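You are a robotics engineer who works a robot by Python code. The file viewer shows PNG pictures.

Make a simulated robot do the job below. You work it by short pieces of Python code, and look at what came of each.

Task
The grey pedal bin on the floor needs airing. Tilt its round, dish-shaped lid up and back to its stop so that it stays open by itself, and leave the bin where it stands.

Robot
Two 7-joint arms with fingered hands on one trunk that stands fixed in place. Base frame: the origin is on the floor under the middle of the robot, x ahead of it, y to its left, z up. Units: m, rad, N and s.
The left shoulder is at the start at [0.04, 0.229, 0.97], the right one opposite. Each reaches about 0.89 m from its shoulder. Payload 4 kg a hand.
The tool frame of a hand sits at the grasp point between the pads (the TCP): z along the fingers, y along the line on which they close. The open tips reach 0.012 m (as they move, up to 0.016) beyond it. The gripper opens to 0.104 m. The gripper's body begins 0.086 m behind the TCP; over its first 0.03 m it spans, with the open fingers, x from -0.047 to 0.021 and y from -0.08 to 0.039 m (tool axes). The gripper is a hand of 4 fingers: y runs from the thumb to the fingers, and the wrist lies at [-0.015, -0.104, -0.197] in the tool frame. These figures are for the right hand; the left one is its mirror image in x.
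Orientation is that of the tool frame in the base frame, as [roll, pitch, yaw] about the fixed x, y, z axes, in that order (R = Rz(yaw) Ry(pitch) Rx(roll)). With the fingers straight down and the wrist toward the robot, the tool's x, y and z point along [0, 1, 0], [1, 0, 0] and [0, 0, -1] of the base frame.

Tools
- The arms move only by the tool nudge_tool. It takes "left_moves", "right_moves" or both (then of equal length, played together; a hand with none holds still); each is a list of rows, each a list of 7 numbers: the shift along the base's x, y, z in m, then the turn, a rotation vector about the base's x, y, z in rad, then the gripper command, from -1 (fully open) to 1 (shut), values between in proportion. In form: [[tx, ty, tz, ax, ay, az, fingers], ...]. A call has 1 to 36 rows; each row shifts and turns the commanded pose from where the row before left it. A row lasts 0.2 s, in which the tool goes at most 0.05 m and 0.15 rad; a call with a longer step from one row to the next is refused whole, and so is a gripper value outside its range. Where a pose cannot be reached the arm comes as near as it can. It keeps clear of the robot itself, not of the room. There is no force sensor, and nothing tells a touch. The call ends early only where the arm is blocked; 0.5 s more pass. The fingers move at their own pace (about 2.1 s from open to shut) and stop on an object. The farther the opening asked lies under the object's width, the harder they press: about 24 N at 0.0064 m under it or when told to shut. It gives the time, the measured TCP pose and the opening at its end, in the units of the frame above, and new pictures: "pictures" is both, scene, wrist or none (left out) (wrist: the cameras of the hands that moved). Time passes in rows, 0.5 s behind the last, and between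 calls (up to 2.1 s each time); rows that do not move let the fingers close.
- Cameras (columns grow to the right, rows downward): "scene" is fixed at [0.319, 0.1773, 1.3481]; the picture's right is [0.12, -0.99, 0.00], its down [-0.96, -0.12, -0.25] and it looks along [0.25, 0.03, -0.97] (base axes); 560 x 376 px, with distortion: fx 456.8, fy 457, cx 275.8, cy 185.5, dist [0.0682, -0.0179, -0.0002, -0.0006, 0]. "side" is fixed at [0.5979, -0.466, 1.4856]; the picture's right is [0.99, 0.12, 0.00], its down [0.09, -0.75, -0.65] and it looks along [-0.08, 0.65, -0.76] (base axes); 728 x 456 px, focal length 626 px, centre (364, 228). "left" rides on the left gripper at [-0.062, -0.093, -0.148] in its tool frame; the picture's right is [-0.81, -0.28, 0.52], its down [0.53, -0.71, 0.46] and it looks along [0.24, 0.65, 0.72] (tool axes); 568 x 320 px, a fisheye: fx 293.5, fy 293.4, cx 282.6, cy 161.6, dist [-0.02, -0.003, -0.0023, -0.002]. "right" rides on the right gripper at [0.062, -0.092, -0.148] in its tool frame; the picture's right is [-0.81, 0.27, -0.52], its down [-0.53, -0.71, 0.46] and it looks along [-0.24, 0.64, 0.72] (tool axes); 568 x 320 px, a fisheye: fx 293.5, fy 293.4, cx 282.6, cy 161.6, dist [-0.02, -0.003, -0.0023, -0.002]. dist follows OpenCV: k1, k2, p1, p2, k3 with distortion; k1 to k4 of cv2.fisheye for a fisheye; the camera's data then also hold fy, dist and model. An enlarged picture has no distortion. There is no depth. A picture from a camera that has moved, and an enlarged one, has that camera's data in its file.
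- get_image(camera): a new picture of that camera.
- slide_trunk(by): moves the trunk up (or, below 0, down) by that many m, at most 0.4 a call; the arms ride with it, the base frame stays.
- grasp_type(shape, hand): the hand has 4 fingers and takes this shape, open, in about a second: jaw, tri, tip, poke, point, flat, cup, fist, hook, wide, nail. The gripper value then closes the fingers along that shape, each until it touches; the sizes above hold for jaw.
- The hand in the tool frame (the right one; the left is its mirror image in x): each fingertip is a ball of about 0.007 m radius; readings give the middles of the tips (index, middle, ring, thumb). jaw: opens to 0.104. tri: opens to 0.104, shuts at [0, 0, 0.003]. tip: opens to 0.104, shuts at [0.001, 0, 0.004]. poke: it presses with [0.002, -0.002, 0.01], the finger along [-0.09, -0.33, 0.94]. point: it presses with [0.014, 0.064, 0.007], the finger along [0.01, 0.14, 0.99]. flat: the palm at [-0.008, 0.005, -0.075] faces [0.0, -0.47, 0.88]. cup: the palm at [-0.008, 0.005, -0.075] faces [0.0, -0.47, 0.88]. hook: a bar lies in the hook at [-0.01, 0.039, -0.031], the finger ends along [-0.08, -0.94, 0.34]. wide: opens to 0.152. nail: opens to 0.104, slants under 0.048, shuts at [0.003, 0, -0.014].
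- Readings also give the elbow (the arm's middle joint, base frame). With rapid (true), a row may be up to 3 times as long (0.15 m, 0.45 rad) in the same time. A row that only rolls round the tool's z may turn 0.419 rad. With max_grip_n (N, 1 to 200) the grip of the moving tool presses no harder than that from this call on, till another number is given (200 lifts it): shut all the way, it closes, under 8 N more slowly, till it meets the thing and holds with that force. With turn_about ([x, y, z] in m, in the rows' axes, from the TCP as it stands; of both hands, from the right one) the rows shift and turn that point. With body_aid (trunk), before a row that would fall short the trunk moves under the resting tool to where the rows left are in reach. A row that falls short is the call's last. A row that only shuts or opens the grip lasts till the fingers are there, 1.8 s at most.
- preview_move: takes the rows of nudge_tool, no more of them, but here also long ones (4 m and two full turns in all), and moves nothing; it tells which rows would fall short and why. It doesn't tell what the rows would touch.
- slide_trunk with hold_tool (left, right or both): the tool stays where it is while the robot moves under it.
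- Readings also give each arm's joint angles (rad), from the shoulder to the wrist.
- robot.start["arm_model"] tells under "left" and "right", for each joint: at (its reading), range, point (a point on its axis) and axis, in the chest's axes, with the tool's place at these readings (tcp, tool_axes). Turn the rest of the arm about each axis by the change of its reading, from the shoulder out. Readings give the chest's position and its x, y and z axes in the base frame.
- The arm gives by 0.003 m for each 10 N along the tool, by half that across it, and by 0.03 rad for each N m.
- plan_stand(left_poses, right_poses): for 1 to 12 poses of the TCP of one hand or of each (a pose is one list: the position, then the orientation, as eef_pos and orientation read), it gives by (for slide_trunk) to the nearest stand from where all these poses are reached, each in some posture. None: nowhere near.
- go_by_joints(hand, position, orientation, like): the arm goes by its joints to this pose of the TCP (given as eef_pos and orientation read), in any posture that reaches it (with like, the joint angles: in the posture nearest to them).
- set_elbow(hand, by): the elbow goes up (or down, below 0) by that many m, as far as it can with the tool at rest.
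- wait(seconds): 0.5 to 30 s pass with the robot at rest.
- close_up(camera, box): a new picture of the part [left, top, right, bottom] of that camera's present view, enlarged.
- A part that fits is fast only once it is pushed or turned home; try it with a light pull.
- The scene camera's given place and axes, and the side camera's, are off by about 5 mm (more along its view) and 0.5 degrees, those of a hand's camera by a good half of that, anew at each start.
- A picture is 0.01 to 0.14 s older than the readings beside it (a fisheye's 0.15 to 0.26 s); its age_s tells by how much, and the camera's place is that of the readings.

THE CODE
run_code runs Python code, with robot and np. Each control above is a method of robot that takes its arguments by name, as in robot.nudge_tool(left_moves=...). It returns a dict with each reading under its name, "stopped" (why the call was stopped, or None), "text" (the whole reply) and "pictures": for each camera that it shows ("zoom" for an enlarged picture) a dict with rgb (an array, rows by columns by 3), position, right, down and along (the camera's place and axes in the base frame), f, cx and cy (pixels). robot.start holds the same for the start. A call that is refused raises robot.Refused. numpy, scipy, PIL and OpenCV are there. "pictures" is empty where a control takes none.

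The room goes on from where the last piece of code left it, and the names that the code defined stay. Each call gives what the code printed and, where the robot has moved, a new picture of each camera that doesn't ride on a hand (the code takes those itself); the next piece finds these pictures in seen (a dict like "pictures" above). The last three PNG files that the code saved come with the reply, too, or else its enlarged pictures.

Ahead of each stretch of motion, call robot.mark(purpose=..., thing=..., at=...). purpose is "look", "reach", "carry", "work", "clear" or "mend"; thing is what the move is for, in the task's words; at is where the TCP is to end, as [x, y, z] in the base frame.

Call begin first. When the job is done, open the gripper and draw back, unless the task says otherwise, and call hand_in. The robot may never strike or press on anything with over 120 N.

Request:
begin()

```text
The code runs in /workdir/runs/start0.
time: 0.0
left_eef_pos: [0.4607, 0.4224, 0.7268]
left_orientation: [-3.138, -0.002, 1.57]
left_width: 0.1039
left_shape: jaw
left_fingertips: [[-0.0064, 0.0583, 0.003], [0.0113, 0.059, 0.0042], [0.0276, 0.0601, 0.0003], [-0.0001, -0.0593, 0.0023]]
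left_joint angles: [0.077, 0.867, 0.283, 2.14, 0.871, -1.569, 0.26]
left_elbow: [0.0854, 0.4978, 0.7577]
right_eef_pos: [0.4799, -0.0128, 0.7716]
right_orientation: [-3.141, 0.0, 1.571]
right_width: 0.1035
right_shape: jaw
right_fingertips: [[0.006, 0.0584, 0.0024], [-0.0115, 0.0594, 0.0039], [-0.0279, 0.0586, 0.0001], [0.0, -0.0593, 0.0015]]
right_joint angles: [1.665, 0.429, -1.656, 2.11, -2.176, 1.569, -1.438]
right_elbow: [0.3641, -0.3451, 0.9996]
trunk travel left (down, up): [-0.175, 0.332]
chest position: [0.0124, 0.0, 0.9708]
chest axes: [[0.9999, -0.0002, -0.0135], [0.0002, 1.0, 0.0], [0.0135, 0.0, 0.9999]]
at 0 s; pictures: scene, side
```

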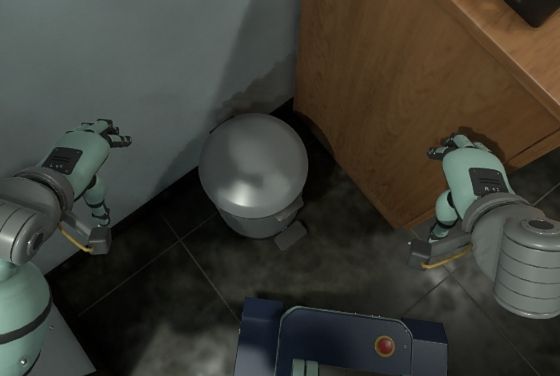

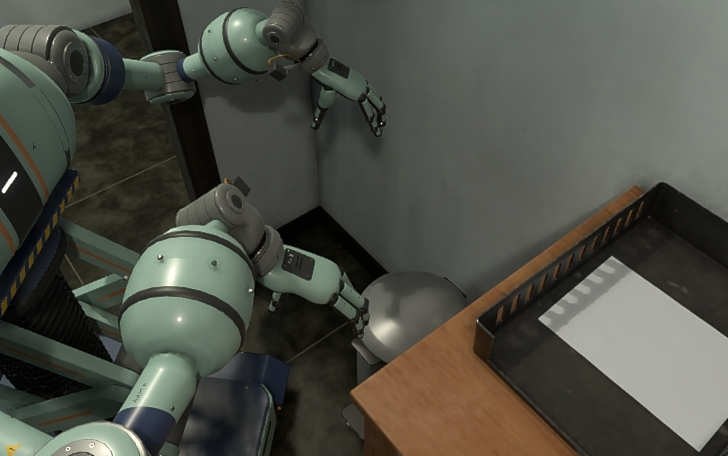

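```python
from PIL import Image
import json
print(robot.start.keys())
print(robot.start.get('pictures',{}).keys())
r=robot.close_up(camera='scene',box=[170,90,340,270])
z1=r['pictures']['zoom'];Image.fromarray(z1['rgb']).save('z1.png')
r=robot.close_up(camera='side',box=[310,250,490,450])
z2=r['pictures']['zoom'];Image.fromarray(z2['rgb']).save('z2.png')
for z in (z1,z2): print({k:v for k,v in z.items() if k!='rgb'}, z['rgb'].shape)
print(robot.start['arm_model'])
```

```text
dict_keys(['stopped', 'text', 'time', 'left_eef_pos', 'left_orientation', 'left_width', 'left_shape', 'left_fingertips', 'left_joint angles', 'left_elbow', 'right_eef_pos', 'right_orientation', 'right_width', 'right_shape', 'right_fingertips', 'right_joint angles', 'right_elbow', 'trunk travel left (down, up)', 'chest position', 'chest axes', 'pictures', 'arm_model'])
dict_keys(['scene', 'right', 'left', 'side'])
{'position': array([0.319 , 0.1773, 1.3481]), 'right': array([ 0.1199, -0.9928,  0.    ]), 'down': array([-0.9607, -0.1161, -0.252 ]), 'along': array([ 0.2502,  0.0302, -0.9677]), 'f': 956.2, 'cx': 323.1, 'cy': 199.0, 'age_s': 0.104} (375, 560, 3)
{'position': array([ 0.5979, -0.466 ,  1.4856]), 'right': array([0.9932, 0.1162, 0.    ]), 'down': array([ 0.0881, -0.7529, -0.6523]), 'along': array([-0.0758,  0.6478, -0.758 ]), 'f': 1428.2, 'cx': 281.9, 'cy': -50.2, 'age_s': 0.072} (456, 728, 3)
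{'left': {'at': [0.07627, 0.86691, 0.28257, 2.13908, 0.87057, -1.56835, 0.26023], 'range': [[-1.15192, 2.96706], [-0.40143, 2.56563], [-2.56563, 2.56563], [0.03491, 2.51327], [-2.86234, 2.86234], [-2.00713, 2.00713], [-3.00197, 3.00197]], 'point': [[0.0269, 0.1579, 0.0007], [0.0269, 0.2289, 0.0007], [0.0329, 0.3077, -0.0659], [0.0754, 0.497, -0.2123], [0.1689, 0.4934, -0.1636], [0.3317, 0.4381, -0.0354], [0.3659, 0.4381, -0.0785]], 'axis': [[0.0, -1.0, 0.0], [0.996, 0.0, 0.0896], [-0.058, -0.7623, 0.6446], [0.3433, -0.6215, -0.7042], [-0.759, 0.2581, -0.5978], [-0.202, -0.9661, -0.1608], [-0.6209, -0.0006, 0.7839]], 'slides': [False, False, False, False, False, False, False], 'tcp': [0.4409, 0.4232, -0.2301], 'tool_axes': [[0.0003, 1.0, 0.0011], [0.9997, -0.0003, 0.0241], [0.0241, 0.001, -0.9997]]}, 'right': {'at': [1.66487, 0.42935, -1.65597, 2.1094, -2.1759, 1.56818, -1.43798], 'range': [[-1.15192, 2.96706], [-0.40143, 2.56563], [-2.56563, 2.56563], [0.03491, 2.51327], [-2.86234, 2.86234], [-2.00713, 2.00713], [-3.00197, 3.00197]], 'point': [[0.0269, -0.158, 0.0007], [0.0269, -0.2289, 0.0007], [0.1204, -0.272, 0.0108], [0.3512, -0.3448, 0.0331], [0.3711, -0.2415, 0.0265], [0.3492, -0.0288, 0.0084], [0.3835, -0.0288, -0.0346]], 'axis': [[0.0, -1.0, 0.0], [0.1073, 0.0, -0.9942], [0.904, -0.4163, 0.0975], [-0.0717, 0.0773, 0.9944], [-0.1019, 0.9912, -0.0844], [-0.7752, -0.1323, -0.6177], [0.6232, 0.0, -0.7821]], 'slides': [False, False, False, False, False, False, False], 'tcp': [0.459, -0.0138, -0.186], 'tool_axes': [[0.0002, 1.0, 0.0002], [0.9996, -0.0002, 0.027], [0.027, 0.0002, -0.9996]]}}
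at 0 s; pictures: z1.png, z2.png
```

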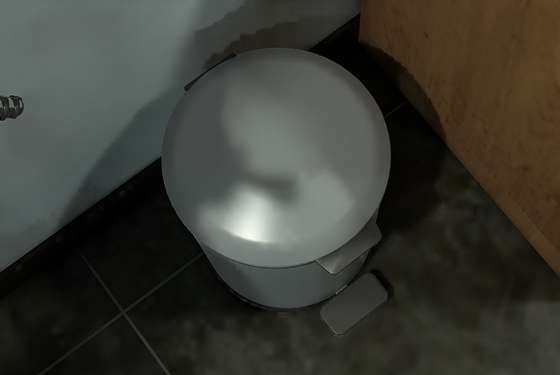

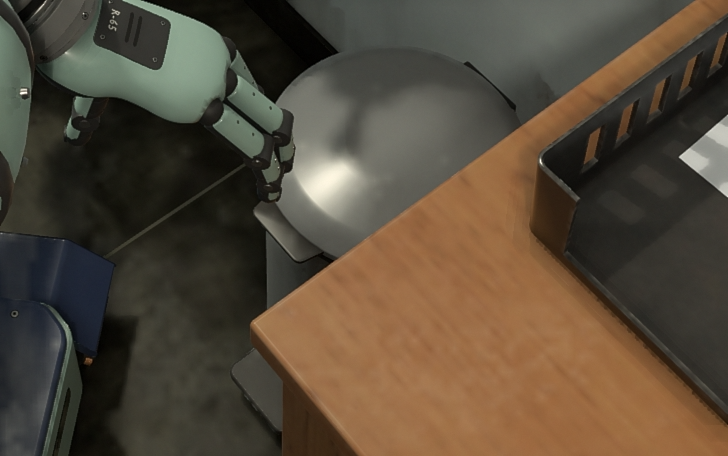

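```python
P=robot.start['pictures']
for k in ('left','right'):
    Image.fromarray(P[k]['rgb']).resize((1136,640),Image.LANCZOS).save(k+'.png')
    print({kk:v for kk,v in P[k].items() if kk!='rgb'})
r=robot.close_up(camera='scene',box=[250,180,330,260])
z3=r['pictures']['zoom'];Image.fromarray(z3['rgb']).save('z3.png')
```

```text
{'position': array([0.3698, 0.3614, 0.876 ]), 'right': array([-0.277 , -0.8102, -0.5165]), 'down': array([-0.714 ,  0.5332, -0.4536]), 'along': array([ 0.643 ,  0.2433, -0.7262]), 'f': 293.5, 'cx': 282.6, 'cy': 161.6, 'fy': 293.4, 'dist': array([-0.02  , -0.003 , -0.0023, -0.002 ]), 'model': 'fisheye', 'age_s': 0.19}
{'position': array([0.3884, 0.0493, 0.9199]), 'right': array([ 0.2763, -0.8099,  0.5176]), 'down': array([-0.7126, -0.534 , -0.455 ]), 'along': array([ 0.6449, -0.243 , -0.7246]), 'f': 293.5, 'cx': 282.6, 'cy': 161.6, 'fy': 293.4, 'dist': array([-0.02  , -0.003 , -0.0023, -0.002 ]), 'model': 'fisheye', 'age_s': 0.194}
at 0 s; pictures: left.png, right.png, z3.png
```

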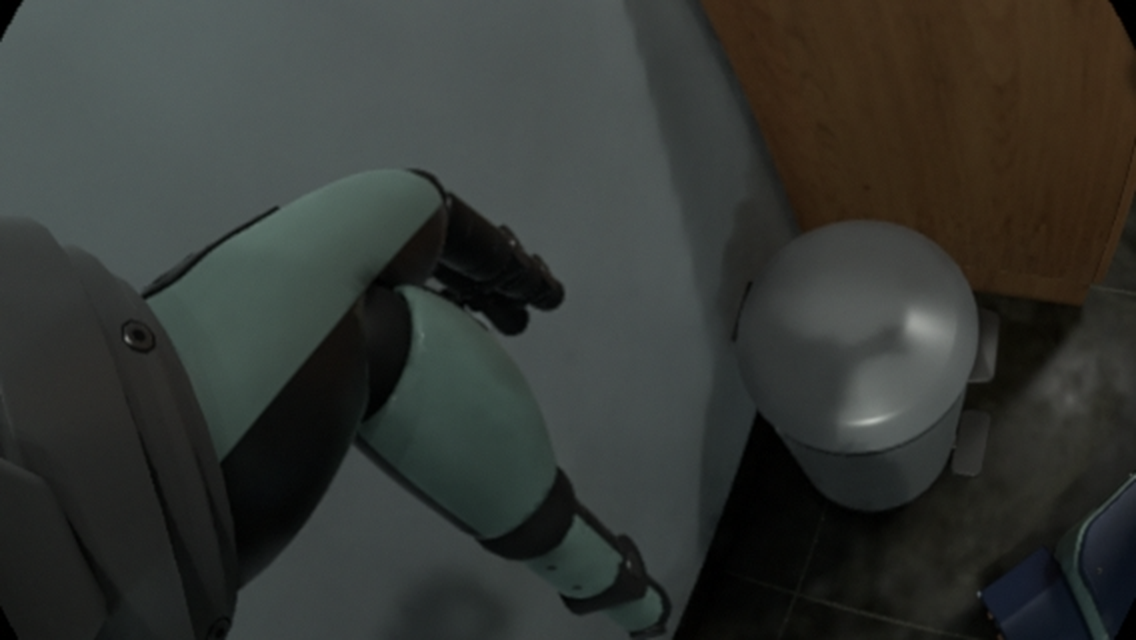

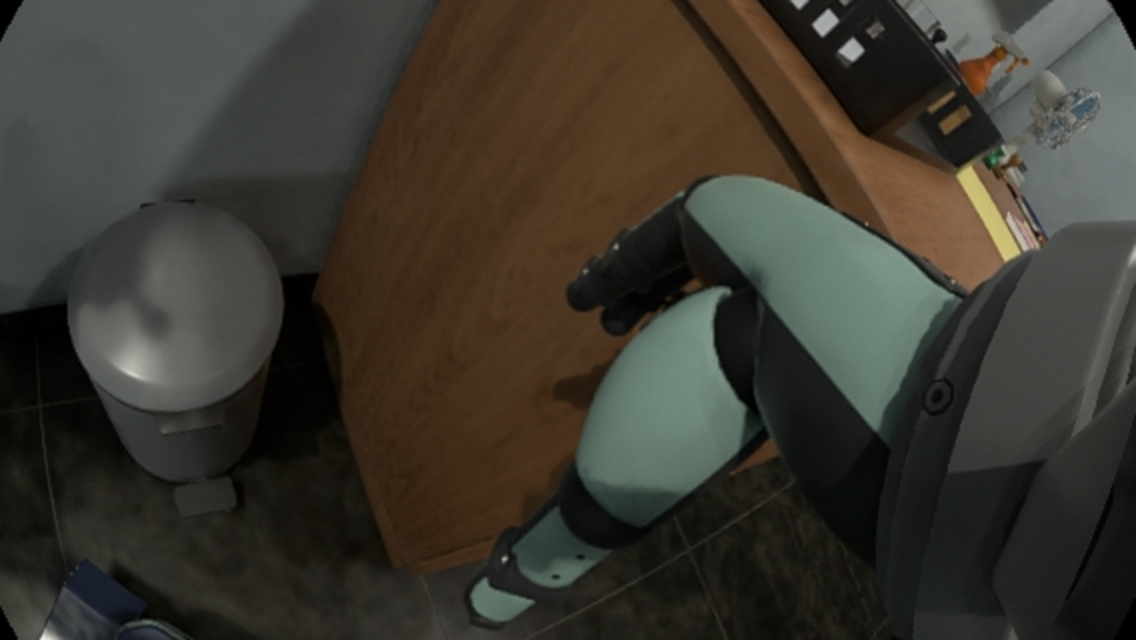

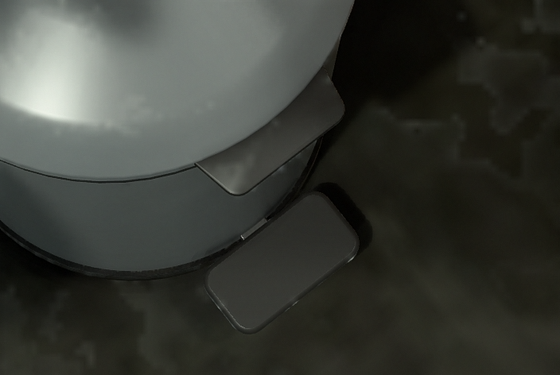

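```python
def cu(cam,box,name,gam=0.7):
    z=robot.close_up(camera=cam,box=box)['pictures']['zoom']
    im=(255*(z['rgb']/255.)**gam).astype(np.uint8)
    Image.fromarray(im).resize((im.shape[1]*2,im.shape[0]*2),Image.LANCZOS).save(name+'.png')
    print(name,{k:v for k,v in z.items() if k!='rgb'}, z['rgb'].shape)
    return z
zl=cu('left',[355,100,515,260],'zl')
zr=cu('right',[20,90,160,270],'zr')
zs=cu('scene',[180,100,330,260],'zs')
```

```text
zl {'position': array([0.3698, 0.3614, 0.876 ]), 'right': array([-0.277 , -0.8102, -0.5165]), 'down': array([-0.714 ,  0.5332, -0.4536]), 'along': array([ 0.643 ,  0.2433, -0.7262]), 'f': 665.7, 'cx': -168.4, 'cy': 221.8, 'age_s': 0.19} (568, 568, 3)
zr {'position': array([0.3884, 0.0493, 0.9199]), 'right': array([ 0.2763, -0.8099,  0.5176]), 'down': array([-0.7126, -0.534 , -0.455 ]), 'along': array([ 0.6449, -0.243 , -0.7246]), 'f': 581.5, 'cx': 827.3, 'cy': 219.8, 'age_s': 0.194} (568, 568, 3)
zs {'position': array([0.319 , 0.1773, 1.3481]), 'right': array([ 0.1199, -0.9928,  0.    ]), 'down': array([-0.9607, -0.1161, -0.252 ]), 'along': array([ 0.2502,  0.0302, -0.9677]), 'f': 1074.8, 'cx': 328.6, 'cy': 200.4, 'age_s': 0.104} (375, 560, 3)
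at 0 s; pictures: zl.png, zr.png, zs.png
```

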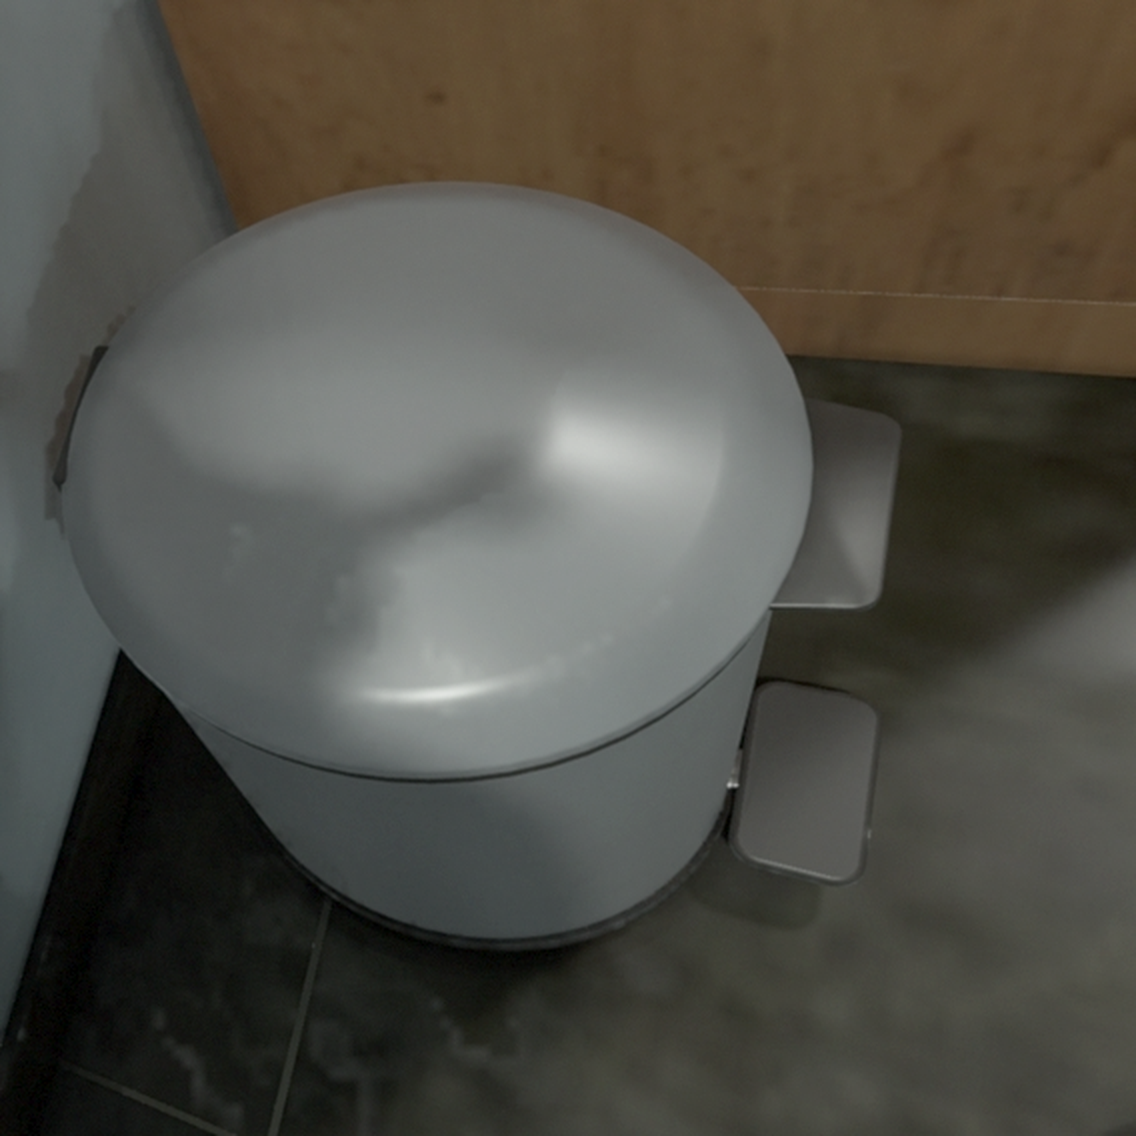

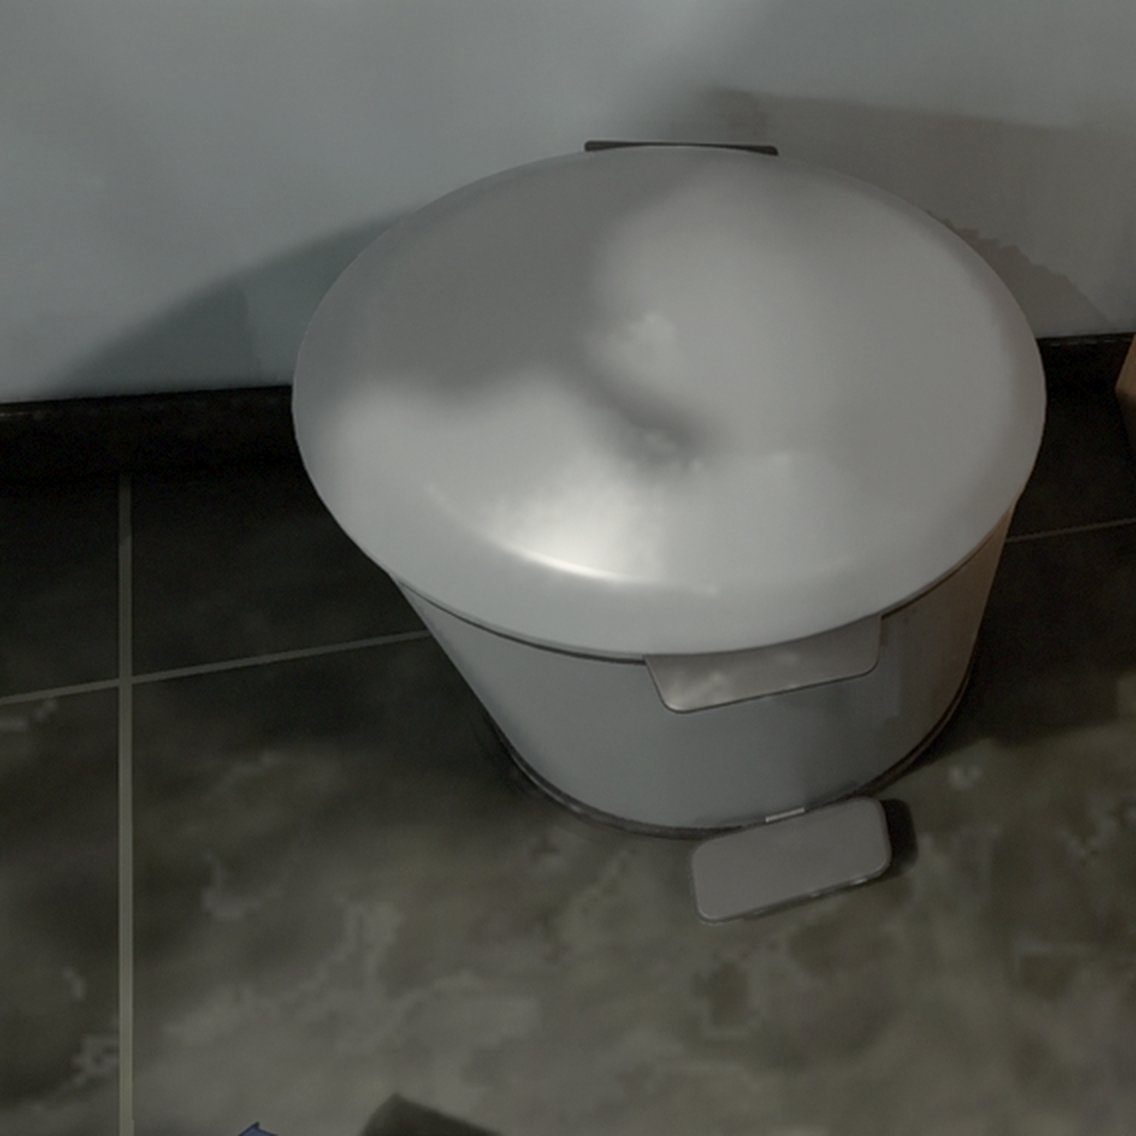

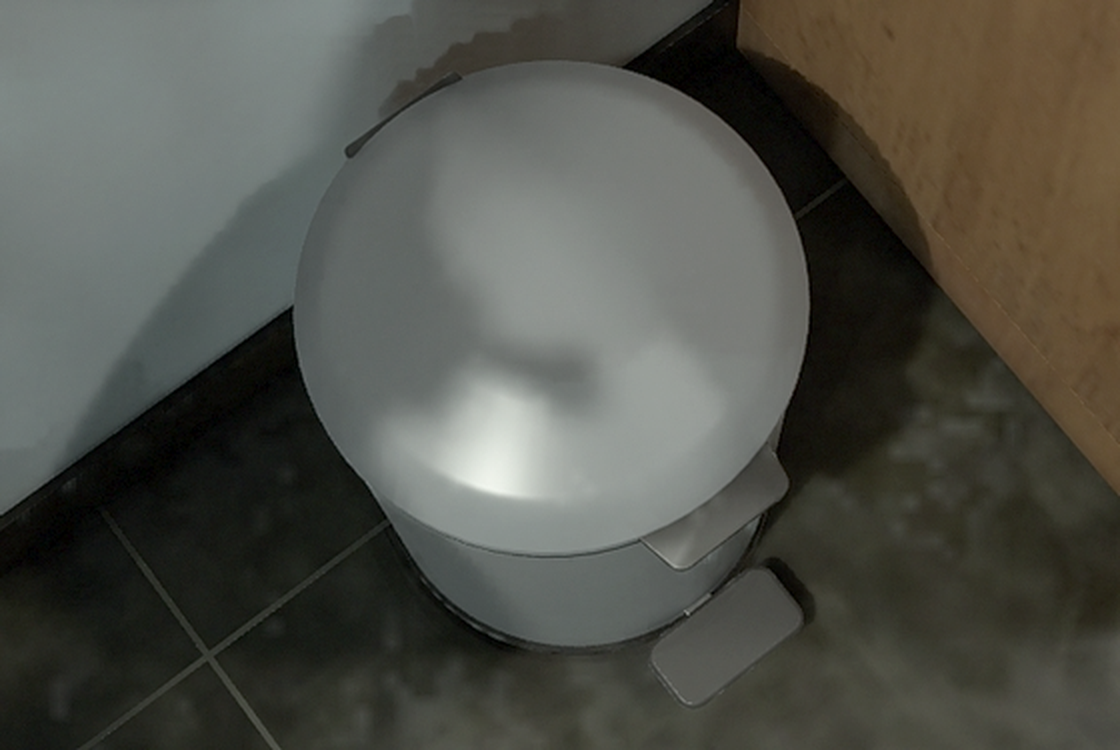

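```python
def ray(z,u,v,s=2):
    u=(u+0.5)/s-0.5; v=(v+0.5)/s-0.5
    d=z['along']+z['right']*(u-z['cx'])/z['f']+z['down']*(v-z['cy'])/z['f']
    return np.array(z['position']),d/np.linalg.norm(d)
def tri(rs):
    A=np.zeros((3,3));b=np.zeros(3)
    for o,d in rs:
        M=np.eye(3)-np.outer(d,d);A+=M;b+=M@o
    p=np.linalg.solve(A,b)
    return p,[round(float(np.linalg.norm(np.cross(p-o,d))),4) for o,d in rs]
def onz(r,z):
    o,d=r;return o+d*(z-o[2])/d[2]
def proj(z,p,s=2):
    q=np.array(p)-z['position'];w=q@z['along']
    return np.array([((z['cx']+z['f']*(q@z['right'])/w)+.5)*s-.5,((z['cy']+z['f']*(q@z['down'])/w)+.5)*s-.5])
np.set_printoptions(precision=4,suppress=True)
pts={
'tabL_root':[ray(zl,771,607),ray(zr,645,657),ray(zs,640,540)],
'tabR_root':[ray(zl,806,399),ray(zr,881,615),ray(zs,774,451)],
'tabL_corner':[ray(zl,880,608),ray(zr,672,714),ray(zs,679,574),ray(z2,250,209,1)],
'tabR_corner':[ray(zl,903,420),ray(zr,877,671),ray(zs,793,488),ray(z2,301,263,1)],
'hingeL':[ray(zl,55,483),ray(zr,586,142),ray(zs,345,151),ray(z2,468,62,1)],
'hingeR':[ray(zl,96,347),ray(zr,776,147),ray(zs,457,72),ray(z2,516,106,1)],
'pedal_link':[ray(zl,733,786),ray(zr,767,820),ray(zs,686,613)],
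'tile':[ray(zr,125,683),ray(zs,208,656)],
}
for k,v in pts.items(): print(k,*tri(v))
```

```text
tabL_root [0.5067 0.2079 0.3668] [0.0002, 0.0012, 0.001]
tabR_root [0.5582 0.153  0.3674] [0.0016, 0.0022, 0.0036]
tabL_corner [0.4934 0.1866 0.364 ] [0.0013, 0.0019, 0.0019, 0.0016]
tabR_corner [0.5416 0.1397 0.3607] [0.0021, 0.0024, 0.0015, 0.0025]
hingeL [0.6816 0.3743 0.3628] [0.0011, 0.0028, 0.0009, 0.0021]
hingeR [0.7288 0.3265 0.3644] [0.0005, 0.0021, 0.0009, 0.0019]
pedal_link [0.524  0.1853 0.0588] [0.0003, 0.001, 0.0011]
tile [0.4676 0.4759 0.0195] [0.0004, 0.0004]
at 0 s; pictures: none, as the robot has not moved
```

```python
from scipy.optimize import least_squares
sil_s=[(294,310),(310,225),(360,143),(560,60),(640,72),(720,118),(785,200),(809,300),(800,380),(774,451),(640,540),(560,553),(480,545),(400,510),(330,435)]
sil_l=[(63,520),(120,650),(250,742),(420,777),(600,742),(771,607),(812,470),(790,365),(737,288),(600,207),(450,181),(300,207),(160,285)]
sil_r=[(293,400),(320,500),(393,575),(520,632),(645,655),(760,648),(881,615),(1000,530),(1045,400),(1020,300),(930,213),(800,160),(680,146),(500,170),(400,222),(320,305)]
for z,s in ((zs,sil_s),(zl,sil_l),(zr,sil_r)):
  for h in (0.36,0.367,0.375):
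    Q=np.array([onz(ray(z,*p),h)[:2] for p in s])
    f=least_squares(lambda c:np.linalg.norm(Q-c[:2],axis=1)-c[2],[0.6,0.26,0.12])
    print(h,f.x,np.abs(f.fun).max())
# wall & floor
print('skirt top', [onz(ray(zs,*p),0.08) for p in ((0,518),(292,305),(720,5))])
print('skirt bottom',[onz(ray(zr,*p),0.0) for p in ((0,485),(250,462))], [onz(ray(zs,*p),0.0) for p in ((100,508),)])
print('desk bottom',[onz(ray(zs,*p),0.0) for p in ((737,50),(930,275),(1119,490))],[onz(ray(zl,*p),0.0) for p in ((790,355),(1135,377))])
print('tile',onz(ray(zs,208,656),0),onz(ray(zr,125,683),0))
sc=robot.get_image(camera='scene')['pictures']['scene']
sd=robot.get_image(camera='side')['pictures']['side']
zsf=robot.close_up(camera='scene',box=[0,0,560,376])['pictures']['zoom']
Image.fromarray((255*(zsf['rgb']/255.)**0.7).astype(np.uint8)).resize((1120,750),Image.LANCZOS).save('a.png')
Image.fromarray((255*(sd['rgb']/255.)**0.7).astype(np.uint8)).resize((1456,912),Image.LANCZOS).save('b.png')
print({k:v for k,v in zsf.items() if k!='rgb'},zsf['rgb'].shape)
```

```text
0.36 [0.6182 0.264  0.1245] 0.004210853335003234
0.367 [0.6161 0.2634 0.1237] 0.0041810224280967034
0.375 [0.6137 0.2627 0.1227] 0.004146929986303727
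0.36 [0.6199 0.2628 0.1253] 0.0006902823458652674
0.367 [0.6165 0.2641 0.1236] 0.0006809179603774612
0.375 [0.6127 0.2657 0.1216] 0.0006702158397575708
0.36 [0.6208 0.2667 0.1246] 0.0016745812792381964
0.367 [0.6179 0.264  0.1231] 0.001653645209438212
0.375 [0.6146 0.2609 0.1213] 0.0016297182841947255
skirt top [array([0.5275, 0.6007, 0.08  ]), array([0.6808, 0.4482, 0.08  ]), array([0.912 , 0.2087, 0.08  ])]
skirt bottom [array([0.5279, 0.6023, 0.    ]), array([0.59  , 0.5405, 0.    ])] [array([0.5547, 0.5652, 0.    ])]
desk bottom [array([0.9179, 0.1956, 0.    ]), array([0.7743, 0.0518, 0.    ]), array([ 0.6447, -0.0813,  0.    ])] [array([ 0.7228, -0.0081,  0.    ]), array([ 0.6262, -0.1054,  0.    ])]
tile [0.4694 0.4802 0.    ] [0.4697 0.4852 0.    ]
{'position': array([0.319 , 0.1773, 1.3481]), 'right': array([ 0.1199, -0.9928,  0.    ]), 'down': array([-0.9607, -0.1161, -0.252 ]), 'along': array([ 0.2502,  0.0302, -0.9677]), 'f': 461.2, 'cx': 275.6, 'cy': 185.2, 'age_s': 0.104} (375, 560, 3)
at 0 s; pictures: a.png, b.png
```

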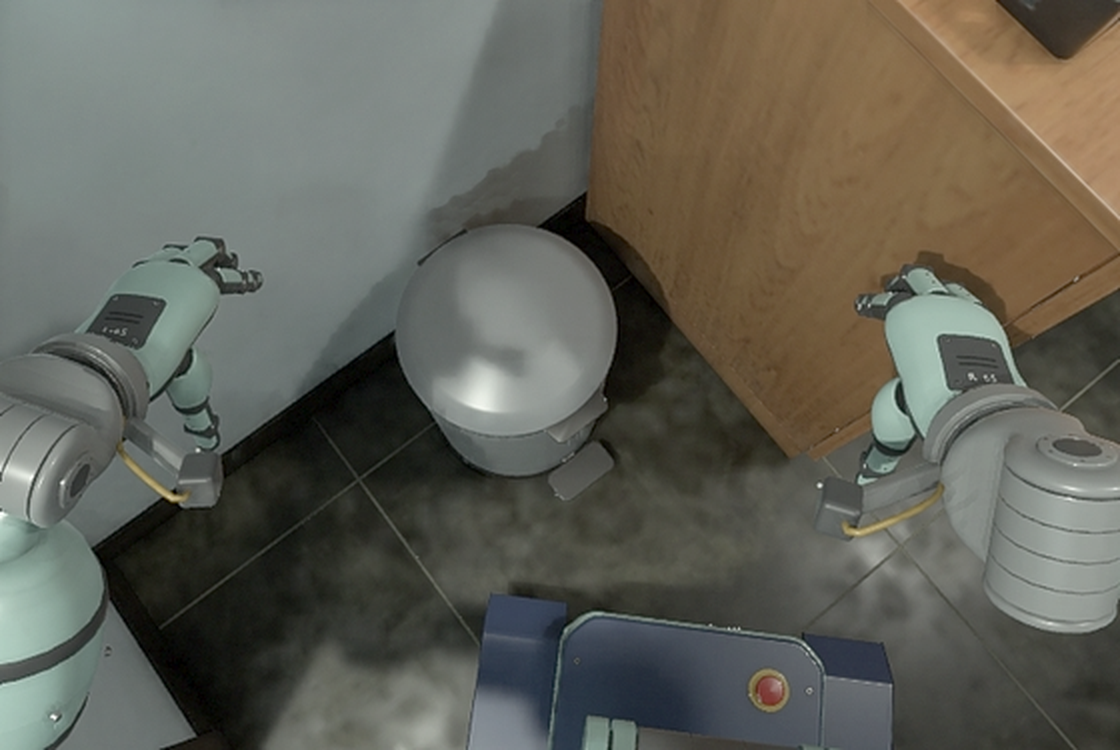

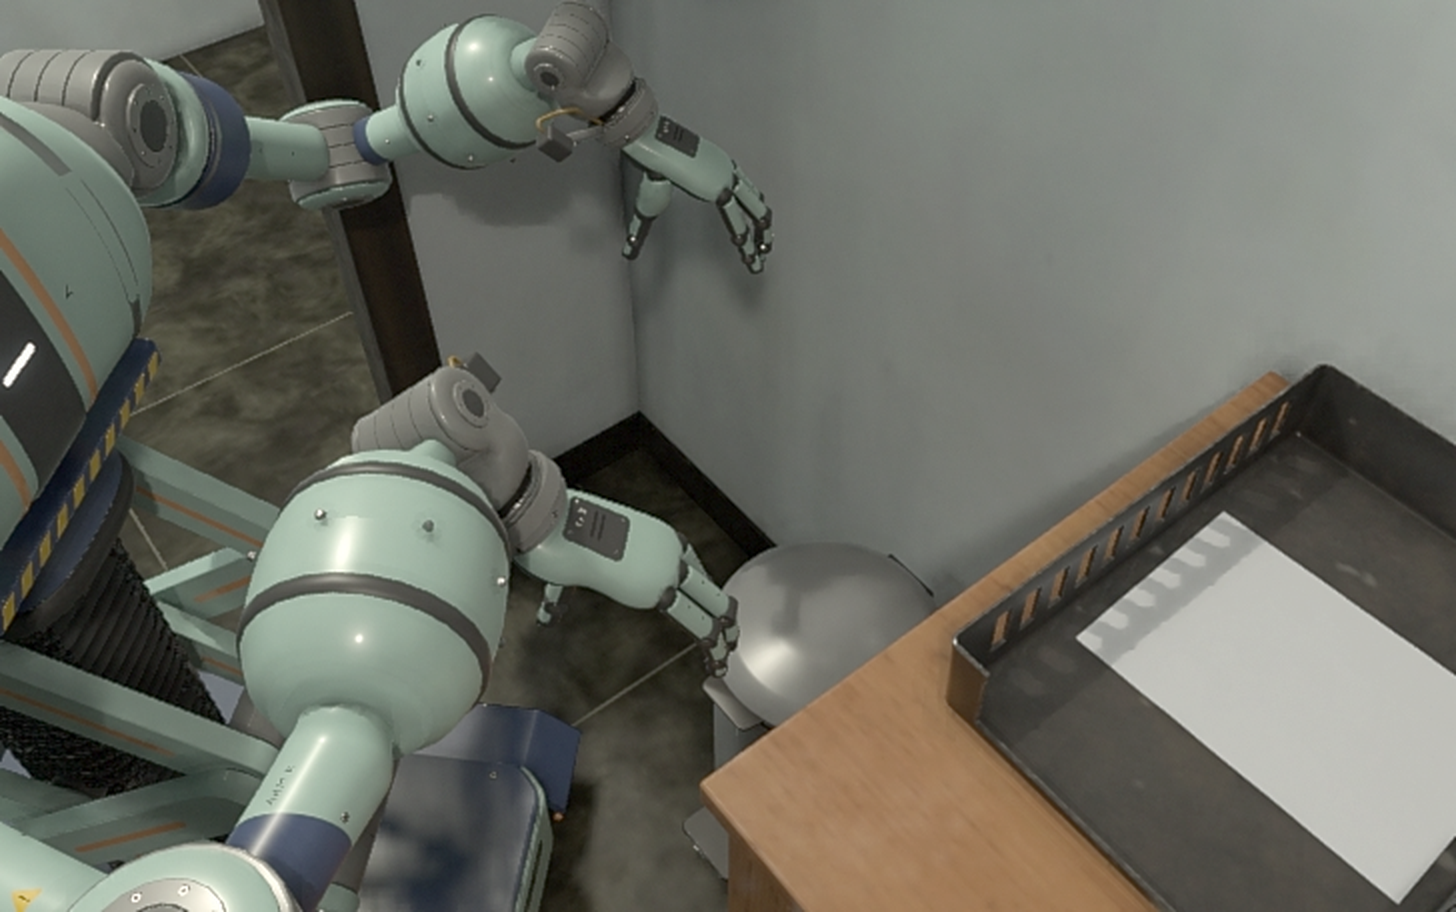

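```python
from scipy.spatial.transform import Rotation as Rot, Slerp
AM=robot.start['arm_model']
chest_p=np.array(robot.start['chest position']);chest_R=np.array(robot.start['chest axes']).T
def fk(q,side='left',cp=None):
    cp=chest_p if cp is None else cp
    m=AM[side];R=np.eye(3);t=np.zeros(3);pts=[]
    for i in range(7):
        a=np.array(m['axis'][i]);a/=np.linalg.norm(a);p=np.array(m['point'][i])
        pts.append(R@p+t)
        Ri=Rot.from_rotvec(a*(q[i]-m['at'][i])).as_matrix()
        t=R@(p-Ri@p)+t;R=R@Ri
    tcp=R@np.array(m['tcp'])+t;Rt=R@np.array(m['tool_axes']).T
    return cp+chest_R@tcp,chest_R@Rt,[cp+chest_R@p for p in pts]
q0=np.array(robot.start['left_joint angles'])
print(fk(q0)[:2],fk(q0)[2][3])
rng=np.array(AM['left']['range'])
def ik(p,R,qi,cp=None,w=0.01):
    def res(q):
        pp,RR,_=fk(q,cp=cp)
        return np.r_[(pp-p)*10,Rot.from_matrix(RR@R.T).as_rotvec()*2,(q-qi)*w]
    s=least_squares(res,np.clip(qi,rng[:,0]+1e-3,rng[:,1]-1e-3),bounds=(rng[:,0],rng[:,1]))
    return s.x,np.linalg.norm(s.fun[:6])
b=np.array([1,1,0])/2**.5; lft=np.array([-1,1,0])/2**.5; up=np.array([0,0,1.])
C=np.array([0.617,0.264,0.364]); H=C+b*0.124; H[2]=0.362
TIP=np.array([-0.014,0.063,0.0])
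def Rhand(psi,alpha,phi=0):
    psi,alpha,phi=np.radians([psi,alpha,phi])
    z=np.array([np.cos(psi)*np.cos(alpha),np.sin(psi)*np.cos(alpha),np.sin(alpha)])
    y=np.array([np.cos(psi)*np.sin(alpha),np.sin(psi)*np.sin(alpha),-np.cos(alpha)])
    R=np.c_[np.cross(y,z),y,z]
    f=R@np.array([-0.01,0.14,0.99]);f/=np.linalg.norm(f)
    return Rot.from_rotvec(f*phi).as_matrix()@R
def tipat(th,r=0.254,off=-0.010):
    th=np.radians(th);return H+r*(-b*np.cos(th)+up*np.sin(th))+off*(b*np.sin(th)+up*np.cos(th))
p0=np.array(robot.start['left_eef_pos']);R0=Rot.from_euler('xyz',robot.start['left_orientation']).as_matrix()
for psi,al,phi in ((15,10,0),(15,10,30),(0,10,30),(25,10,20),(15,10,-30)):
    R1=Rhand(psi,al,phi);p1=tipat(0)-R1@TIP
    rv=Rot.from_matrix(R1@R0.T).as_rotvec();print('---',psi,al,phi,rv,np.degrees(np.linalg.norm(rv)),R1[:,1])
    for rvv in (rv, rv-2*np.pi*rv/np.linalg.norm(rv)):
        q=q0.copy();e=0
        for s in np.linspace(0,1,16)[1:]:
            q,ee=ik(p0+(p1-p0)*s,Rot.from_rotvec(rvv*s).as_matrix()@R0,q);e=max(e,ee)
        a=fk(q)[2];print(rvv.round(2),q.round(2),round(e,3),'elbow',a[3],'wrist',a[5])
        for th in range(10,101,10):
            q,ee=ik(tipat(th)-R1@TIP,R1,q);e=max(e,ee)
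        a=fk(q)[2];print('   end',q.round(2),round(e,3),'elbow',a[3],'wrist',a[5])
```

```text
(array([0.4502, 0.423 , 0.7353]), array([[ 0.0012,  0.9999,  0.0115],
       [ 1.    , -0.0012,  0.0013],
       [ 0.0014,  0.0115, -0.9999]])) [0.0852 0.497  0.7576]
--- 15 10 0 [ 2.2613  0.2987 -1.9041] 170.23729588585357 [ 0.1677  0.0449 -0.9848]
[ 2.26  0.3  -1.9 ] [ 0.52  0.32 -1.58  1.2  -0.59 -1.22 -1.07] 0.0 elbow [0.2063 0.3091 0.6791] wrist [0.3168 0.0863 0.4827]
   end [ 0.98  0.79 -1.34  1.45  0.03 -0.88 -1.64] 0.0 elbow [0.2625 0.4526 0.8305] wrist [0.5207 0.2901 0.7445]
[-2.52 -0.33  2.12] [-0.07 -0.29 -0.01  1.2   1.46  0.35  1.53] 0.002 elbow [0.0451 0.1302 0.6397] wrist [0.3168 0.0862 0.4827]
   end [ 0.55 -0.26  0.51  1.43  2.86  0.73 -0.24] 0.087 elbow [0.2384 0.1544 0.6983] wrist [0.5255 0.2796 0.7466]
--- 15 10 30 [-2.0844 -0.7899  1.8939] 167.59008377131246 [ 0.0304  0.5209 -0.8531]
[-2.08 -0.79  1.89] [ 0.12 -0.33 -0.08  0.79  1.18  0.78  1.45] 0.002 elbow [0.1086 0.1164 0.6515] wrist [0.3355 0.0234 0.4507]
   end [ 0.48 -0.1   0.14  1.3   2.38  0.73  0.07] 0.002 elbow [0.2253 0.1977 0.6812] wrist [0.5393 0.2272 0.7127]
[ 2.39  0.91 -2.17] [ 0.62  0.03 -1.85  0.79 -0.29 -1.39 -1.37] 0.0 elbow [0.234  0.2102 0.6859] wrist [0.3355 0.0234 0.4508]
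   end [ 1.14  0.61 -1.65  1.3   0.02 -1.17 -1.86] 0.0 elbow [0.3101 0.4024 0.8439] wrist [0.5393 0.2273 0.7127]
--- 0 10 30 [-2.0712 -0.4878  1.7529] 157.95647765595578 [ 0.1642  0.4952 -0.8531]
[-2.07 -0.49  1.75] [-0.04 -0.32  0.05  1.04  0.89  0.39  1.49] 0.0 elbow [0.0551 0.123  0.6423] wrist [0.3034 0.0775 0.4507]
   end [ 0.39  0.26 -0.18  1.43  2.86  0.73  0.06] 0.026 elbow [0.1947 0.3133 0.6739] wrist [0.5075 0.2785 0.7106]
[ 2.65  0.62 -2.24] [ 0.6   0.23 -1.84  1.04 -0.52 -1.29 -1.43] 0.0 elbow [0.2266 0.2774 0.6845] wrist [0.3035 0.0776 0.4508]
   end [ 1.12  0.78 -1.66  1.44 -0.09 -0.91 -1.9 ] 0.0 elbow [0.2781 0.4494 0.8531] wrist [0.5073 0.2814 0.7127]
--- 25 10 20 [ 2.2103  0.8624 -2.0203] 178.54635796978735 [ 0.0093  0.3781 -0.9257]
[ 2.21  0.86 -2.02] [ 0.63  0.01 -1.75  0.76 -0.25 -1.4  -1.23] 0.0 elbow [0.2372 0.2016 0.6888] wrist [0.3552 0.0105 0.4652]
   end [ 1.11  0.56 -1.54  1.23  0.06 -1.23 -1.75] 0.0 elbow [0.316  0.3863 0.8359] wrist [0.559  0.2143 0.7271]
[-2.25 -0.88  2.05] [-0.04 -0.4   0.3   1.23 -0.48 -0.04  3.  ] 0.91 elbow [0.055  0.1026 0.6496] wrist [0.3223 0.1291 0.4815]
   end [ 0.66 -0.4   0.65  1.28 -0.89 -0.55  3.  ] 0.91 elbow [0.2577 0.1113 0.7301] wrist [0.5522 0.2285 0.7313]
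--- 15 10 -30 [ 2.0361 -0.2017 -1.5875] 148.37719402239964 [ 0.2962 -0.433  -0.8514]
[ 2.04 -0.2  -1.59] [ 0.29  0.46 -1.23  1.3  -1.01 -0.86 -0.6 ] 0.0 elbow [0.1397 0.3566 0.6658] wrist [0.2975 0.1563 0.4776]
   end [ 0.82  0.9  -1.13  1.46 -0.   -0.5  -1.26] 0.0 elbow [0.2205 0.4823 0.8209] wrist [0.5013 0.3602 0.7394]
[-2.9   0.29  2.26] [-0.1  -0.4   0.36  1.3   1.51 -0.23  1.72] 0.0 elbow [0.0358 0.1041 0.6486] wrist [0.2975 0.1562 0.4775]
   end [ 0.51 -0.11  0.56  1.46  0.34 -0.86  2.97] 0.046 elbow [0.2303 0.2054 0.6838] wrist [0.5013 0.3601 0.7394]
at 0 s; pictures: none, as the robot has not moved
```

```python
R1=Rhand(25,12,-30)
pre_tip=tipat(0,r=0.254+0.055,off=-0.016)
pre=pre_tip-R1@TIP
robot.mark(purpose='reach',thing='tab of the pedal bin lid',at=pre.tolist())
r=robot.grasp_type(shape='point',hand='left')
print(r['text'])
p0=np.array(r['left_eef_pos']);R0=Rot.from_euler('xyz',r['left_orientation']).as_matrix()
print(R1,pre_tip,pre)
z=robot.get_image(camera='left')['pictures']['left'];Image.fromarray(z['rgb']).resize((1136,640),Image.LANCZOS).save('left.png')
z=cu('side',[250,20,430,160],'zz')
```

```text
time: 1.6
left_eef_pos: [0.46, 0.4235, 0.7277]
left_orientation: [-3.138, -0.002, 1.57]
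left_width: 0.0002
left_shape: point
left_fingertips: [[-0.0144, 0.0651, -0.0018], [0.0103, -0.0072, -0.0553], [0.0252, -0.0102, -0.0611], [-0.0194, 0.0345, -0.0271]]
left_joint angles: [0.075, 0.869, 0.283, 2.142, 0.871, -1.569, 0.264]
left_elbow: [0.0857, 0.4983, 0.7565]
right_eef_pos: [0.4802, -0.013, 0.7718]
right_orientation: [-3.141, 0.0, 1.571]
right_width: 0.1035
right_shape: jaw
right_fingertips: [[0.006, 0.0584, 0.0024], [-0.0115, 0.0594, 0.0039], [-0.0279, 0.0586, 0.0001], [0.0, -0.0593, 0.0015]]
right_joint angles: [1.665, 0.429, -1.656, 2.108, -2.175, 1.567, -1.44]
right_elbow: [0.3649, -0.3449, 0.9955]
trunk travel left (down, up): [-0.175, 0.332]
chest position: [0.0123, 0.0, 0.9708]
chest axes: [[0.9999, -0.0002, -0.0134], [0.0002, 1.0, 0.0], [0.0134, 0.0, 0.9999]]
[[ 0.3336  0.3937  0.8566]
 [-0.8    -0.3624  0.4781]
 [ 0.4987 -0.8448  0.1941]] [0.4862 0.1332 0.346 ] [0.4661 0.1448 0.4062]
zz {'position': array([ 0.5979, -0.466 ,  1.4856]), 'right': array([0.9932, 0.1162, 0.    ]), 'down': array([ 0.0881, -0.7529, -0.6523]), 'along': array([-0.0758,  0.6478, -0.758 ]), 'f': 2040.4, 'cx': 442.2, 'cy': 677.5, 'age_s': 0.073} (456, 728, 3)
at 2 s; pictures: scene, side, left.png, zz.png
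```

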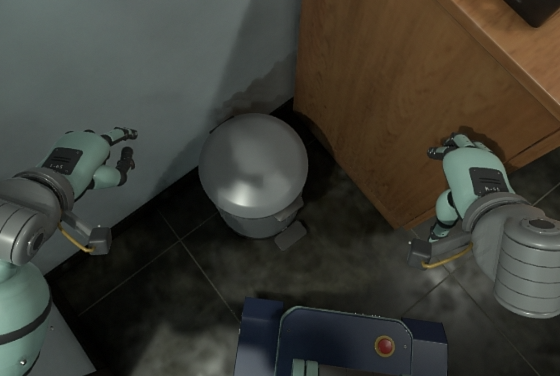

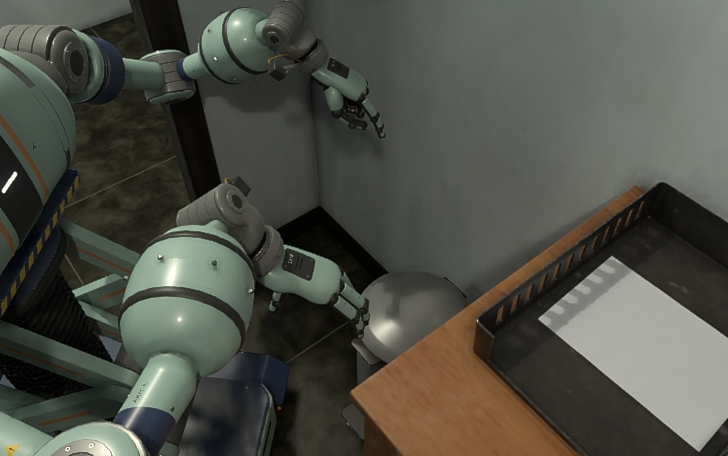

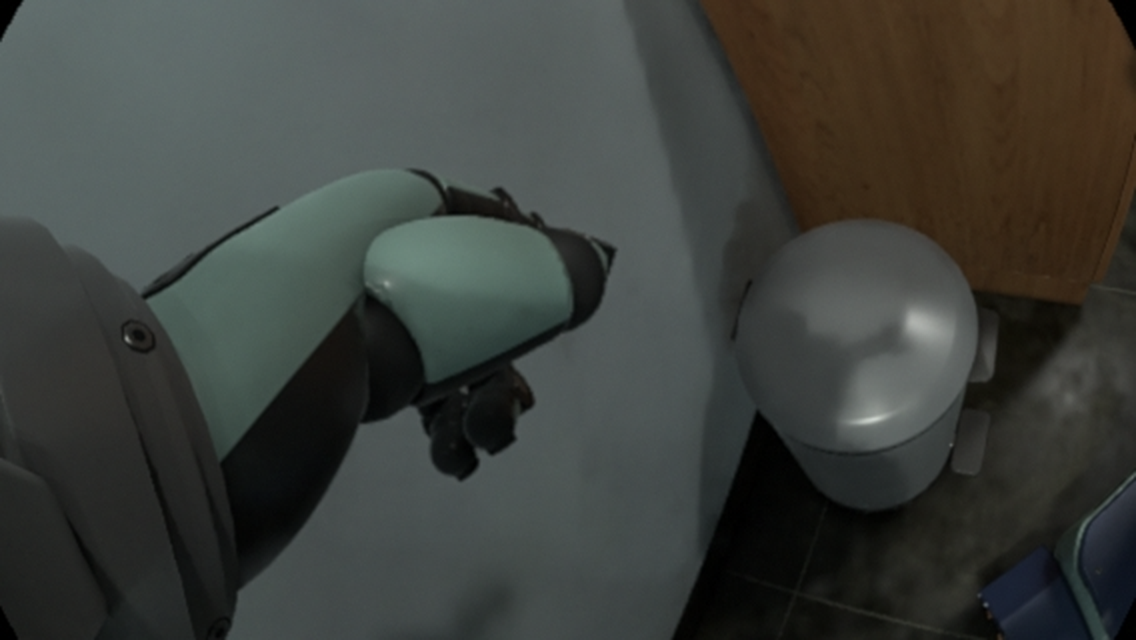

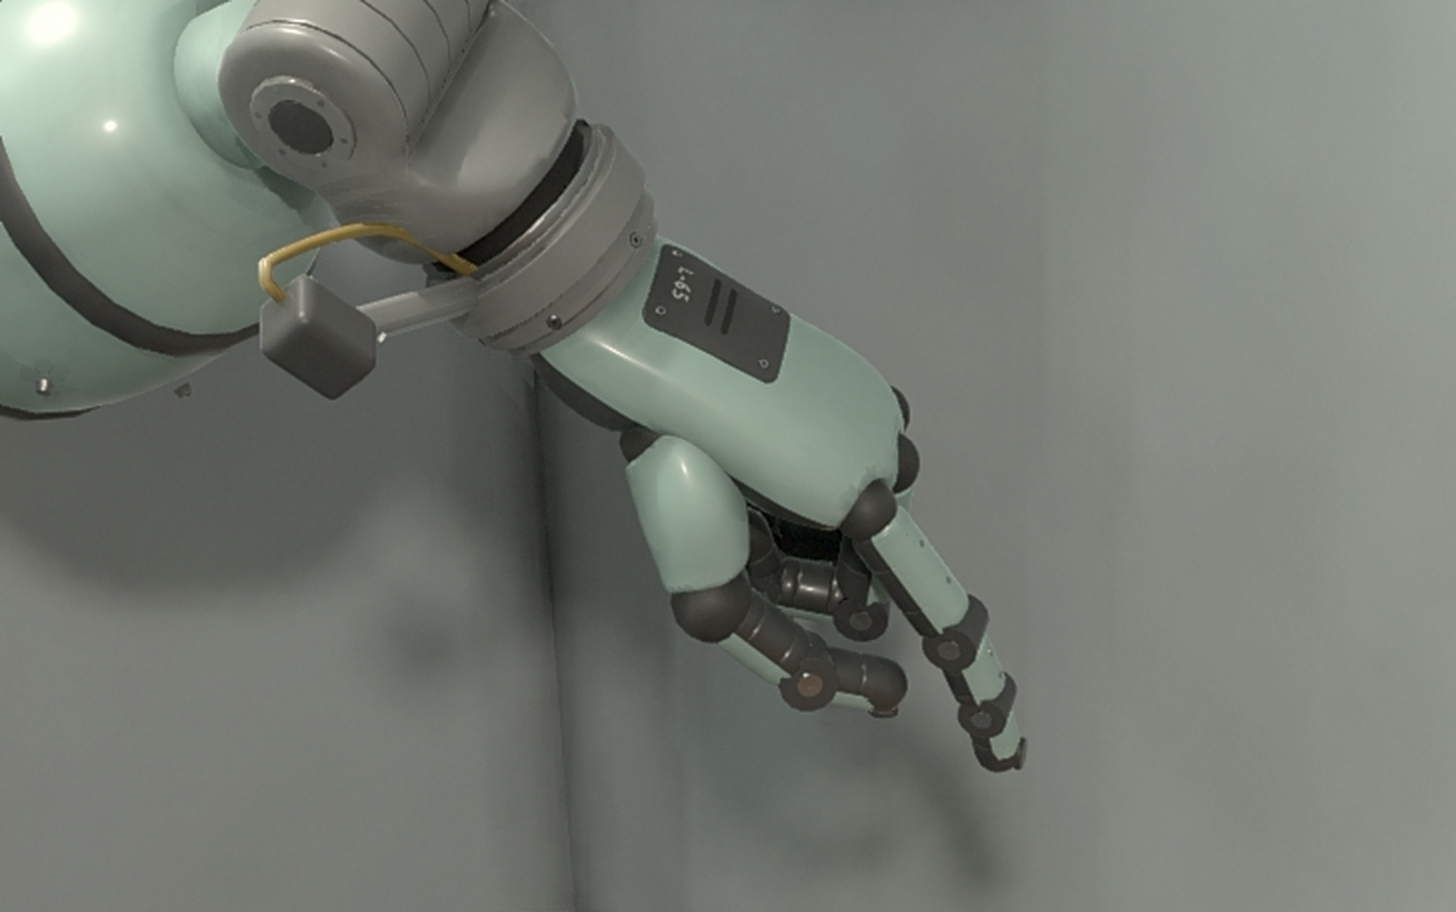

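```python
TIP=np.array([-0.0144,0.065,-0.001])
pre=pre_tip-R1@TIP
def rows_from(poses,p,R,g=-1):
    rows=[]
    for pp,RR in poses:
        rows.append([*(pp-p),*Rot.from_matrix(RR@R.T).as_rotvec(),g]);p,R=pp,RR
    return [[float(x) for x in r] for r in rows]
def ease(n,a=0.2):
    t=(np.arange(n)+.5)/n;v=np.minimum(1,np.minimum(t,1-t)/a+0.15);return np.cumsum(v)/v.sum()
rv=Rot.from_matrix(R1@R0.T).as_rotvec();print(rv,np.linalg.norm(rv))
c1=p0+np.array([-0.01,-0.17,-0.08]);c2=pre+np.array([-0.02,0.0,0.10])
poses=[]
for s in ease(24):
    p=(1-s)**3*p0+3*(1-s)**2*s*c1+3*(1-s)*s*s*c2+s**3*pre
    poses.append((p,Rot.from_rotvec(rv*s).as_matrix()@R0))
rows=rows_from(poses,p0,R0)
print(max(np.linalg.norm(r[:3]) for r in rows),max(np.linalg.norm(r[3:6]) for r in rows))
HP=np.array([TIP,[-0.019,0.0345,-0.027],[0.03,0.03,-0.03],[0,0.04,-0.08],[-0.062,-0.093,-0.148],[0.015,-0.104,-0.197],[0.015,-0.06,-0.14]])
q=q0.copy()
for p,R in poses[::2]+[poses[-1]]:
    W=p+HP@R.T;q,e=ik(p,R,q);a=fk(q)[2]
    wall=((1.129-W[:,0]-W[:,1])/2**.5).min()
    dl=np.hypot(np.maximum(np.linalg.norm(W[:,:2]-C[:2],axis=1)-0.145,0),np.maximum(W[:,2]-0.40,0)).min()
    rh=min(np.linalg.norm(W-x,axis=1).min() for x in ([0.42,-0.013,0.77],[0.54,-0.013,0.77],[0.388,0.049,0.92]))
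    print(W[0],'wall %.3f lid %.3f rh %.3f'%(wall,dl,rh),q.round(2),a[3].round(2))
pv=robot.preview_move(left_moves=rows);print(pv['text'])
arc=[(tipat(0,off=-0.016)-R1@TIP,R1)]+[(tipat(t)-R1@TIP,R1) for t in range(10,101,10)]
pv=robot.preview_move(left_moves=rows+rows_from(arc,*poses[-1]));print(pv['text'])
```

```text
[ 2.0302 -0.0254 -1.4524] 2.4963646630588157
0.026202413053892187 0.12157620112299455
[0.5244 0.4016 0.7251] wall 0.136 lid 0.326 rh 0.309 [ 0.11  0.87  0.21  2.12  0.83 -1.56  0.25] [0.09 0.5  0.76]
[0.5213 0.3692 0.7091] wall 0.160 lid 0.309 rh 0.279 [ 0.13  0.86  0.08  2.19  0.73 -1.56  0.24] [0.1  0.49 0.75]
[0.5158 0.319  0.6794] wall 0.198 lid 0.279 rh 0.246 [ 0.18  0.83 -0.15  2.26  0.51 -1.59  0.2 ] [0.11 0.48 0.74]
[0.5094 0.2711 0.644 ] wall 0.237 lid 0.244 rh 0.227 [ 0.23  0.76 -0.4   2.29  0.26 -1.62  0.11] [0.13 0.46 0.73]
[0.5029 0.2293 0.6055] wall 0.274 lid 0.206 rh 0.201 [ 0.27  0.69 -0.64  2.25  0.02 -1.63  0.01] [0.14 0.43 0.71]
[0.4966 0.1943 0.565 ] wall 0.308 lid 0.165 rh 0.193 [ 0.3   0.62 -0.85  2.17 -0.19 -1.61 -0.09] [0.15 0.41 0.7 ]
[0.491  0.1664 0.5235] wall 0.333 lid 0.124 rh 0.182 [ 0.32  0.56 -1.02  2.04 -0.36 -1.57 -0.18] [0.15 0.39 0.69]
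[0.4866 0.1459 0.4819] wall 0.351 lid 0.088 rh 0.200 [ 0.34  0.5  -1.17  1.89 -0.5  -1.52 -0.26] [0.16 0.37 0.68]
[0.4837 0.1327 0.4413] wall 0.362 lid 0.059 rh 0.237 [ 0.36  0.45 -1.3   1.73 -0.61 -1.46 -0.33] [0.16 0.35 0.67]
[0.4827 0.127  0.4026] wall 0.367 lid 0.047 rh 0.281 [ 0.38  0.4  -1.41  1.55 -0.7  -1.4  -0.4 ] [0.17 0.33 0.67]
[0.4839 0.1283 0.3689] wall 0.365 lid 0.045 rh 0.324 [ 0.4   0.35 -1.5   1.37 -0.77 -1.33 -0.45] [0.17 0.32 0.66]
[0.4857 0.132  0.3501] wall 0.362 lid 0.041 rh 0.349 [ 0.41  0.33 -1.55  1.27 -0.82 -1.28 -0.47] [0.17 0.31 0.66]
[0.4862 0.1332 0.346 ] wall 0.360 lid 0.040 rh 0.355 [ 0.41  0.32 -1.56  1.24 -0.83 -1.27 -0.48] [0.17 0.31 0.66]
every row is in reach
left fingertips at the last pose, as now bent (base frame): [[0.486, 0.132, 0.346], [0.418, 0.114, 0.41], [0.417, 0.1, 0.418], [0.449, 0.135, 0.366]]
every row is in reach
left fingertips at the last pose, as now bent (base frame): [[0.728, 0.375, 0.614], [0.661, 0.357, 0.678], [0.66, 0.343, 0.686], [0.692, 0.378, 0.634]]
at 2 s; pictures: scene, side
```

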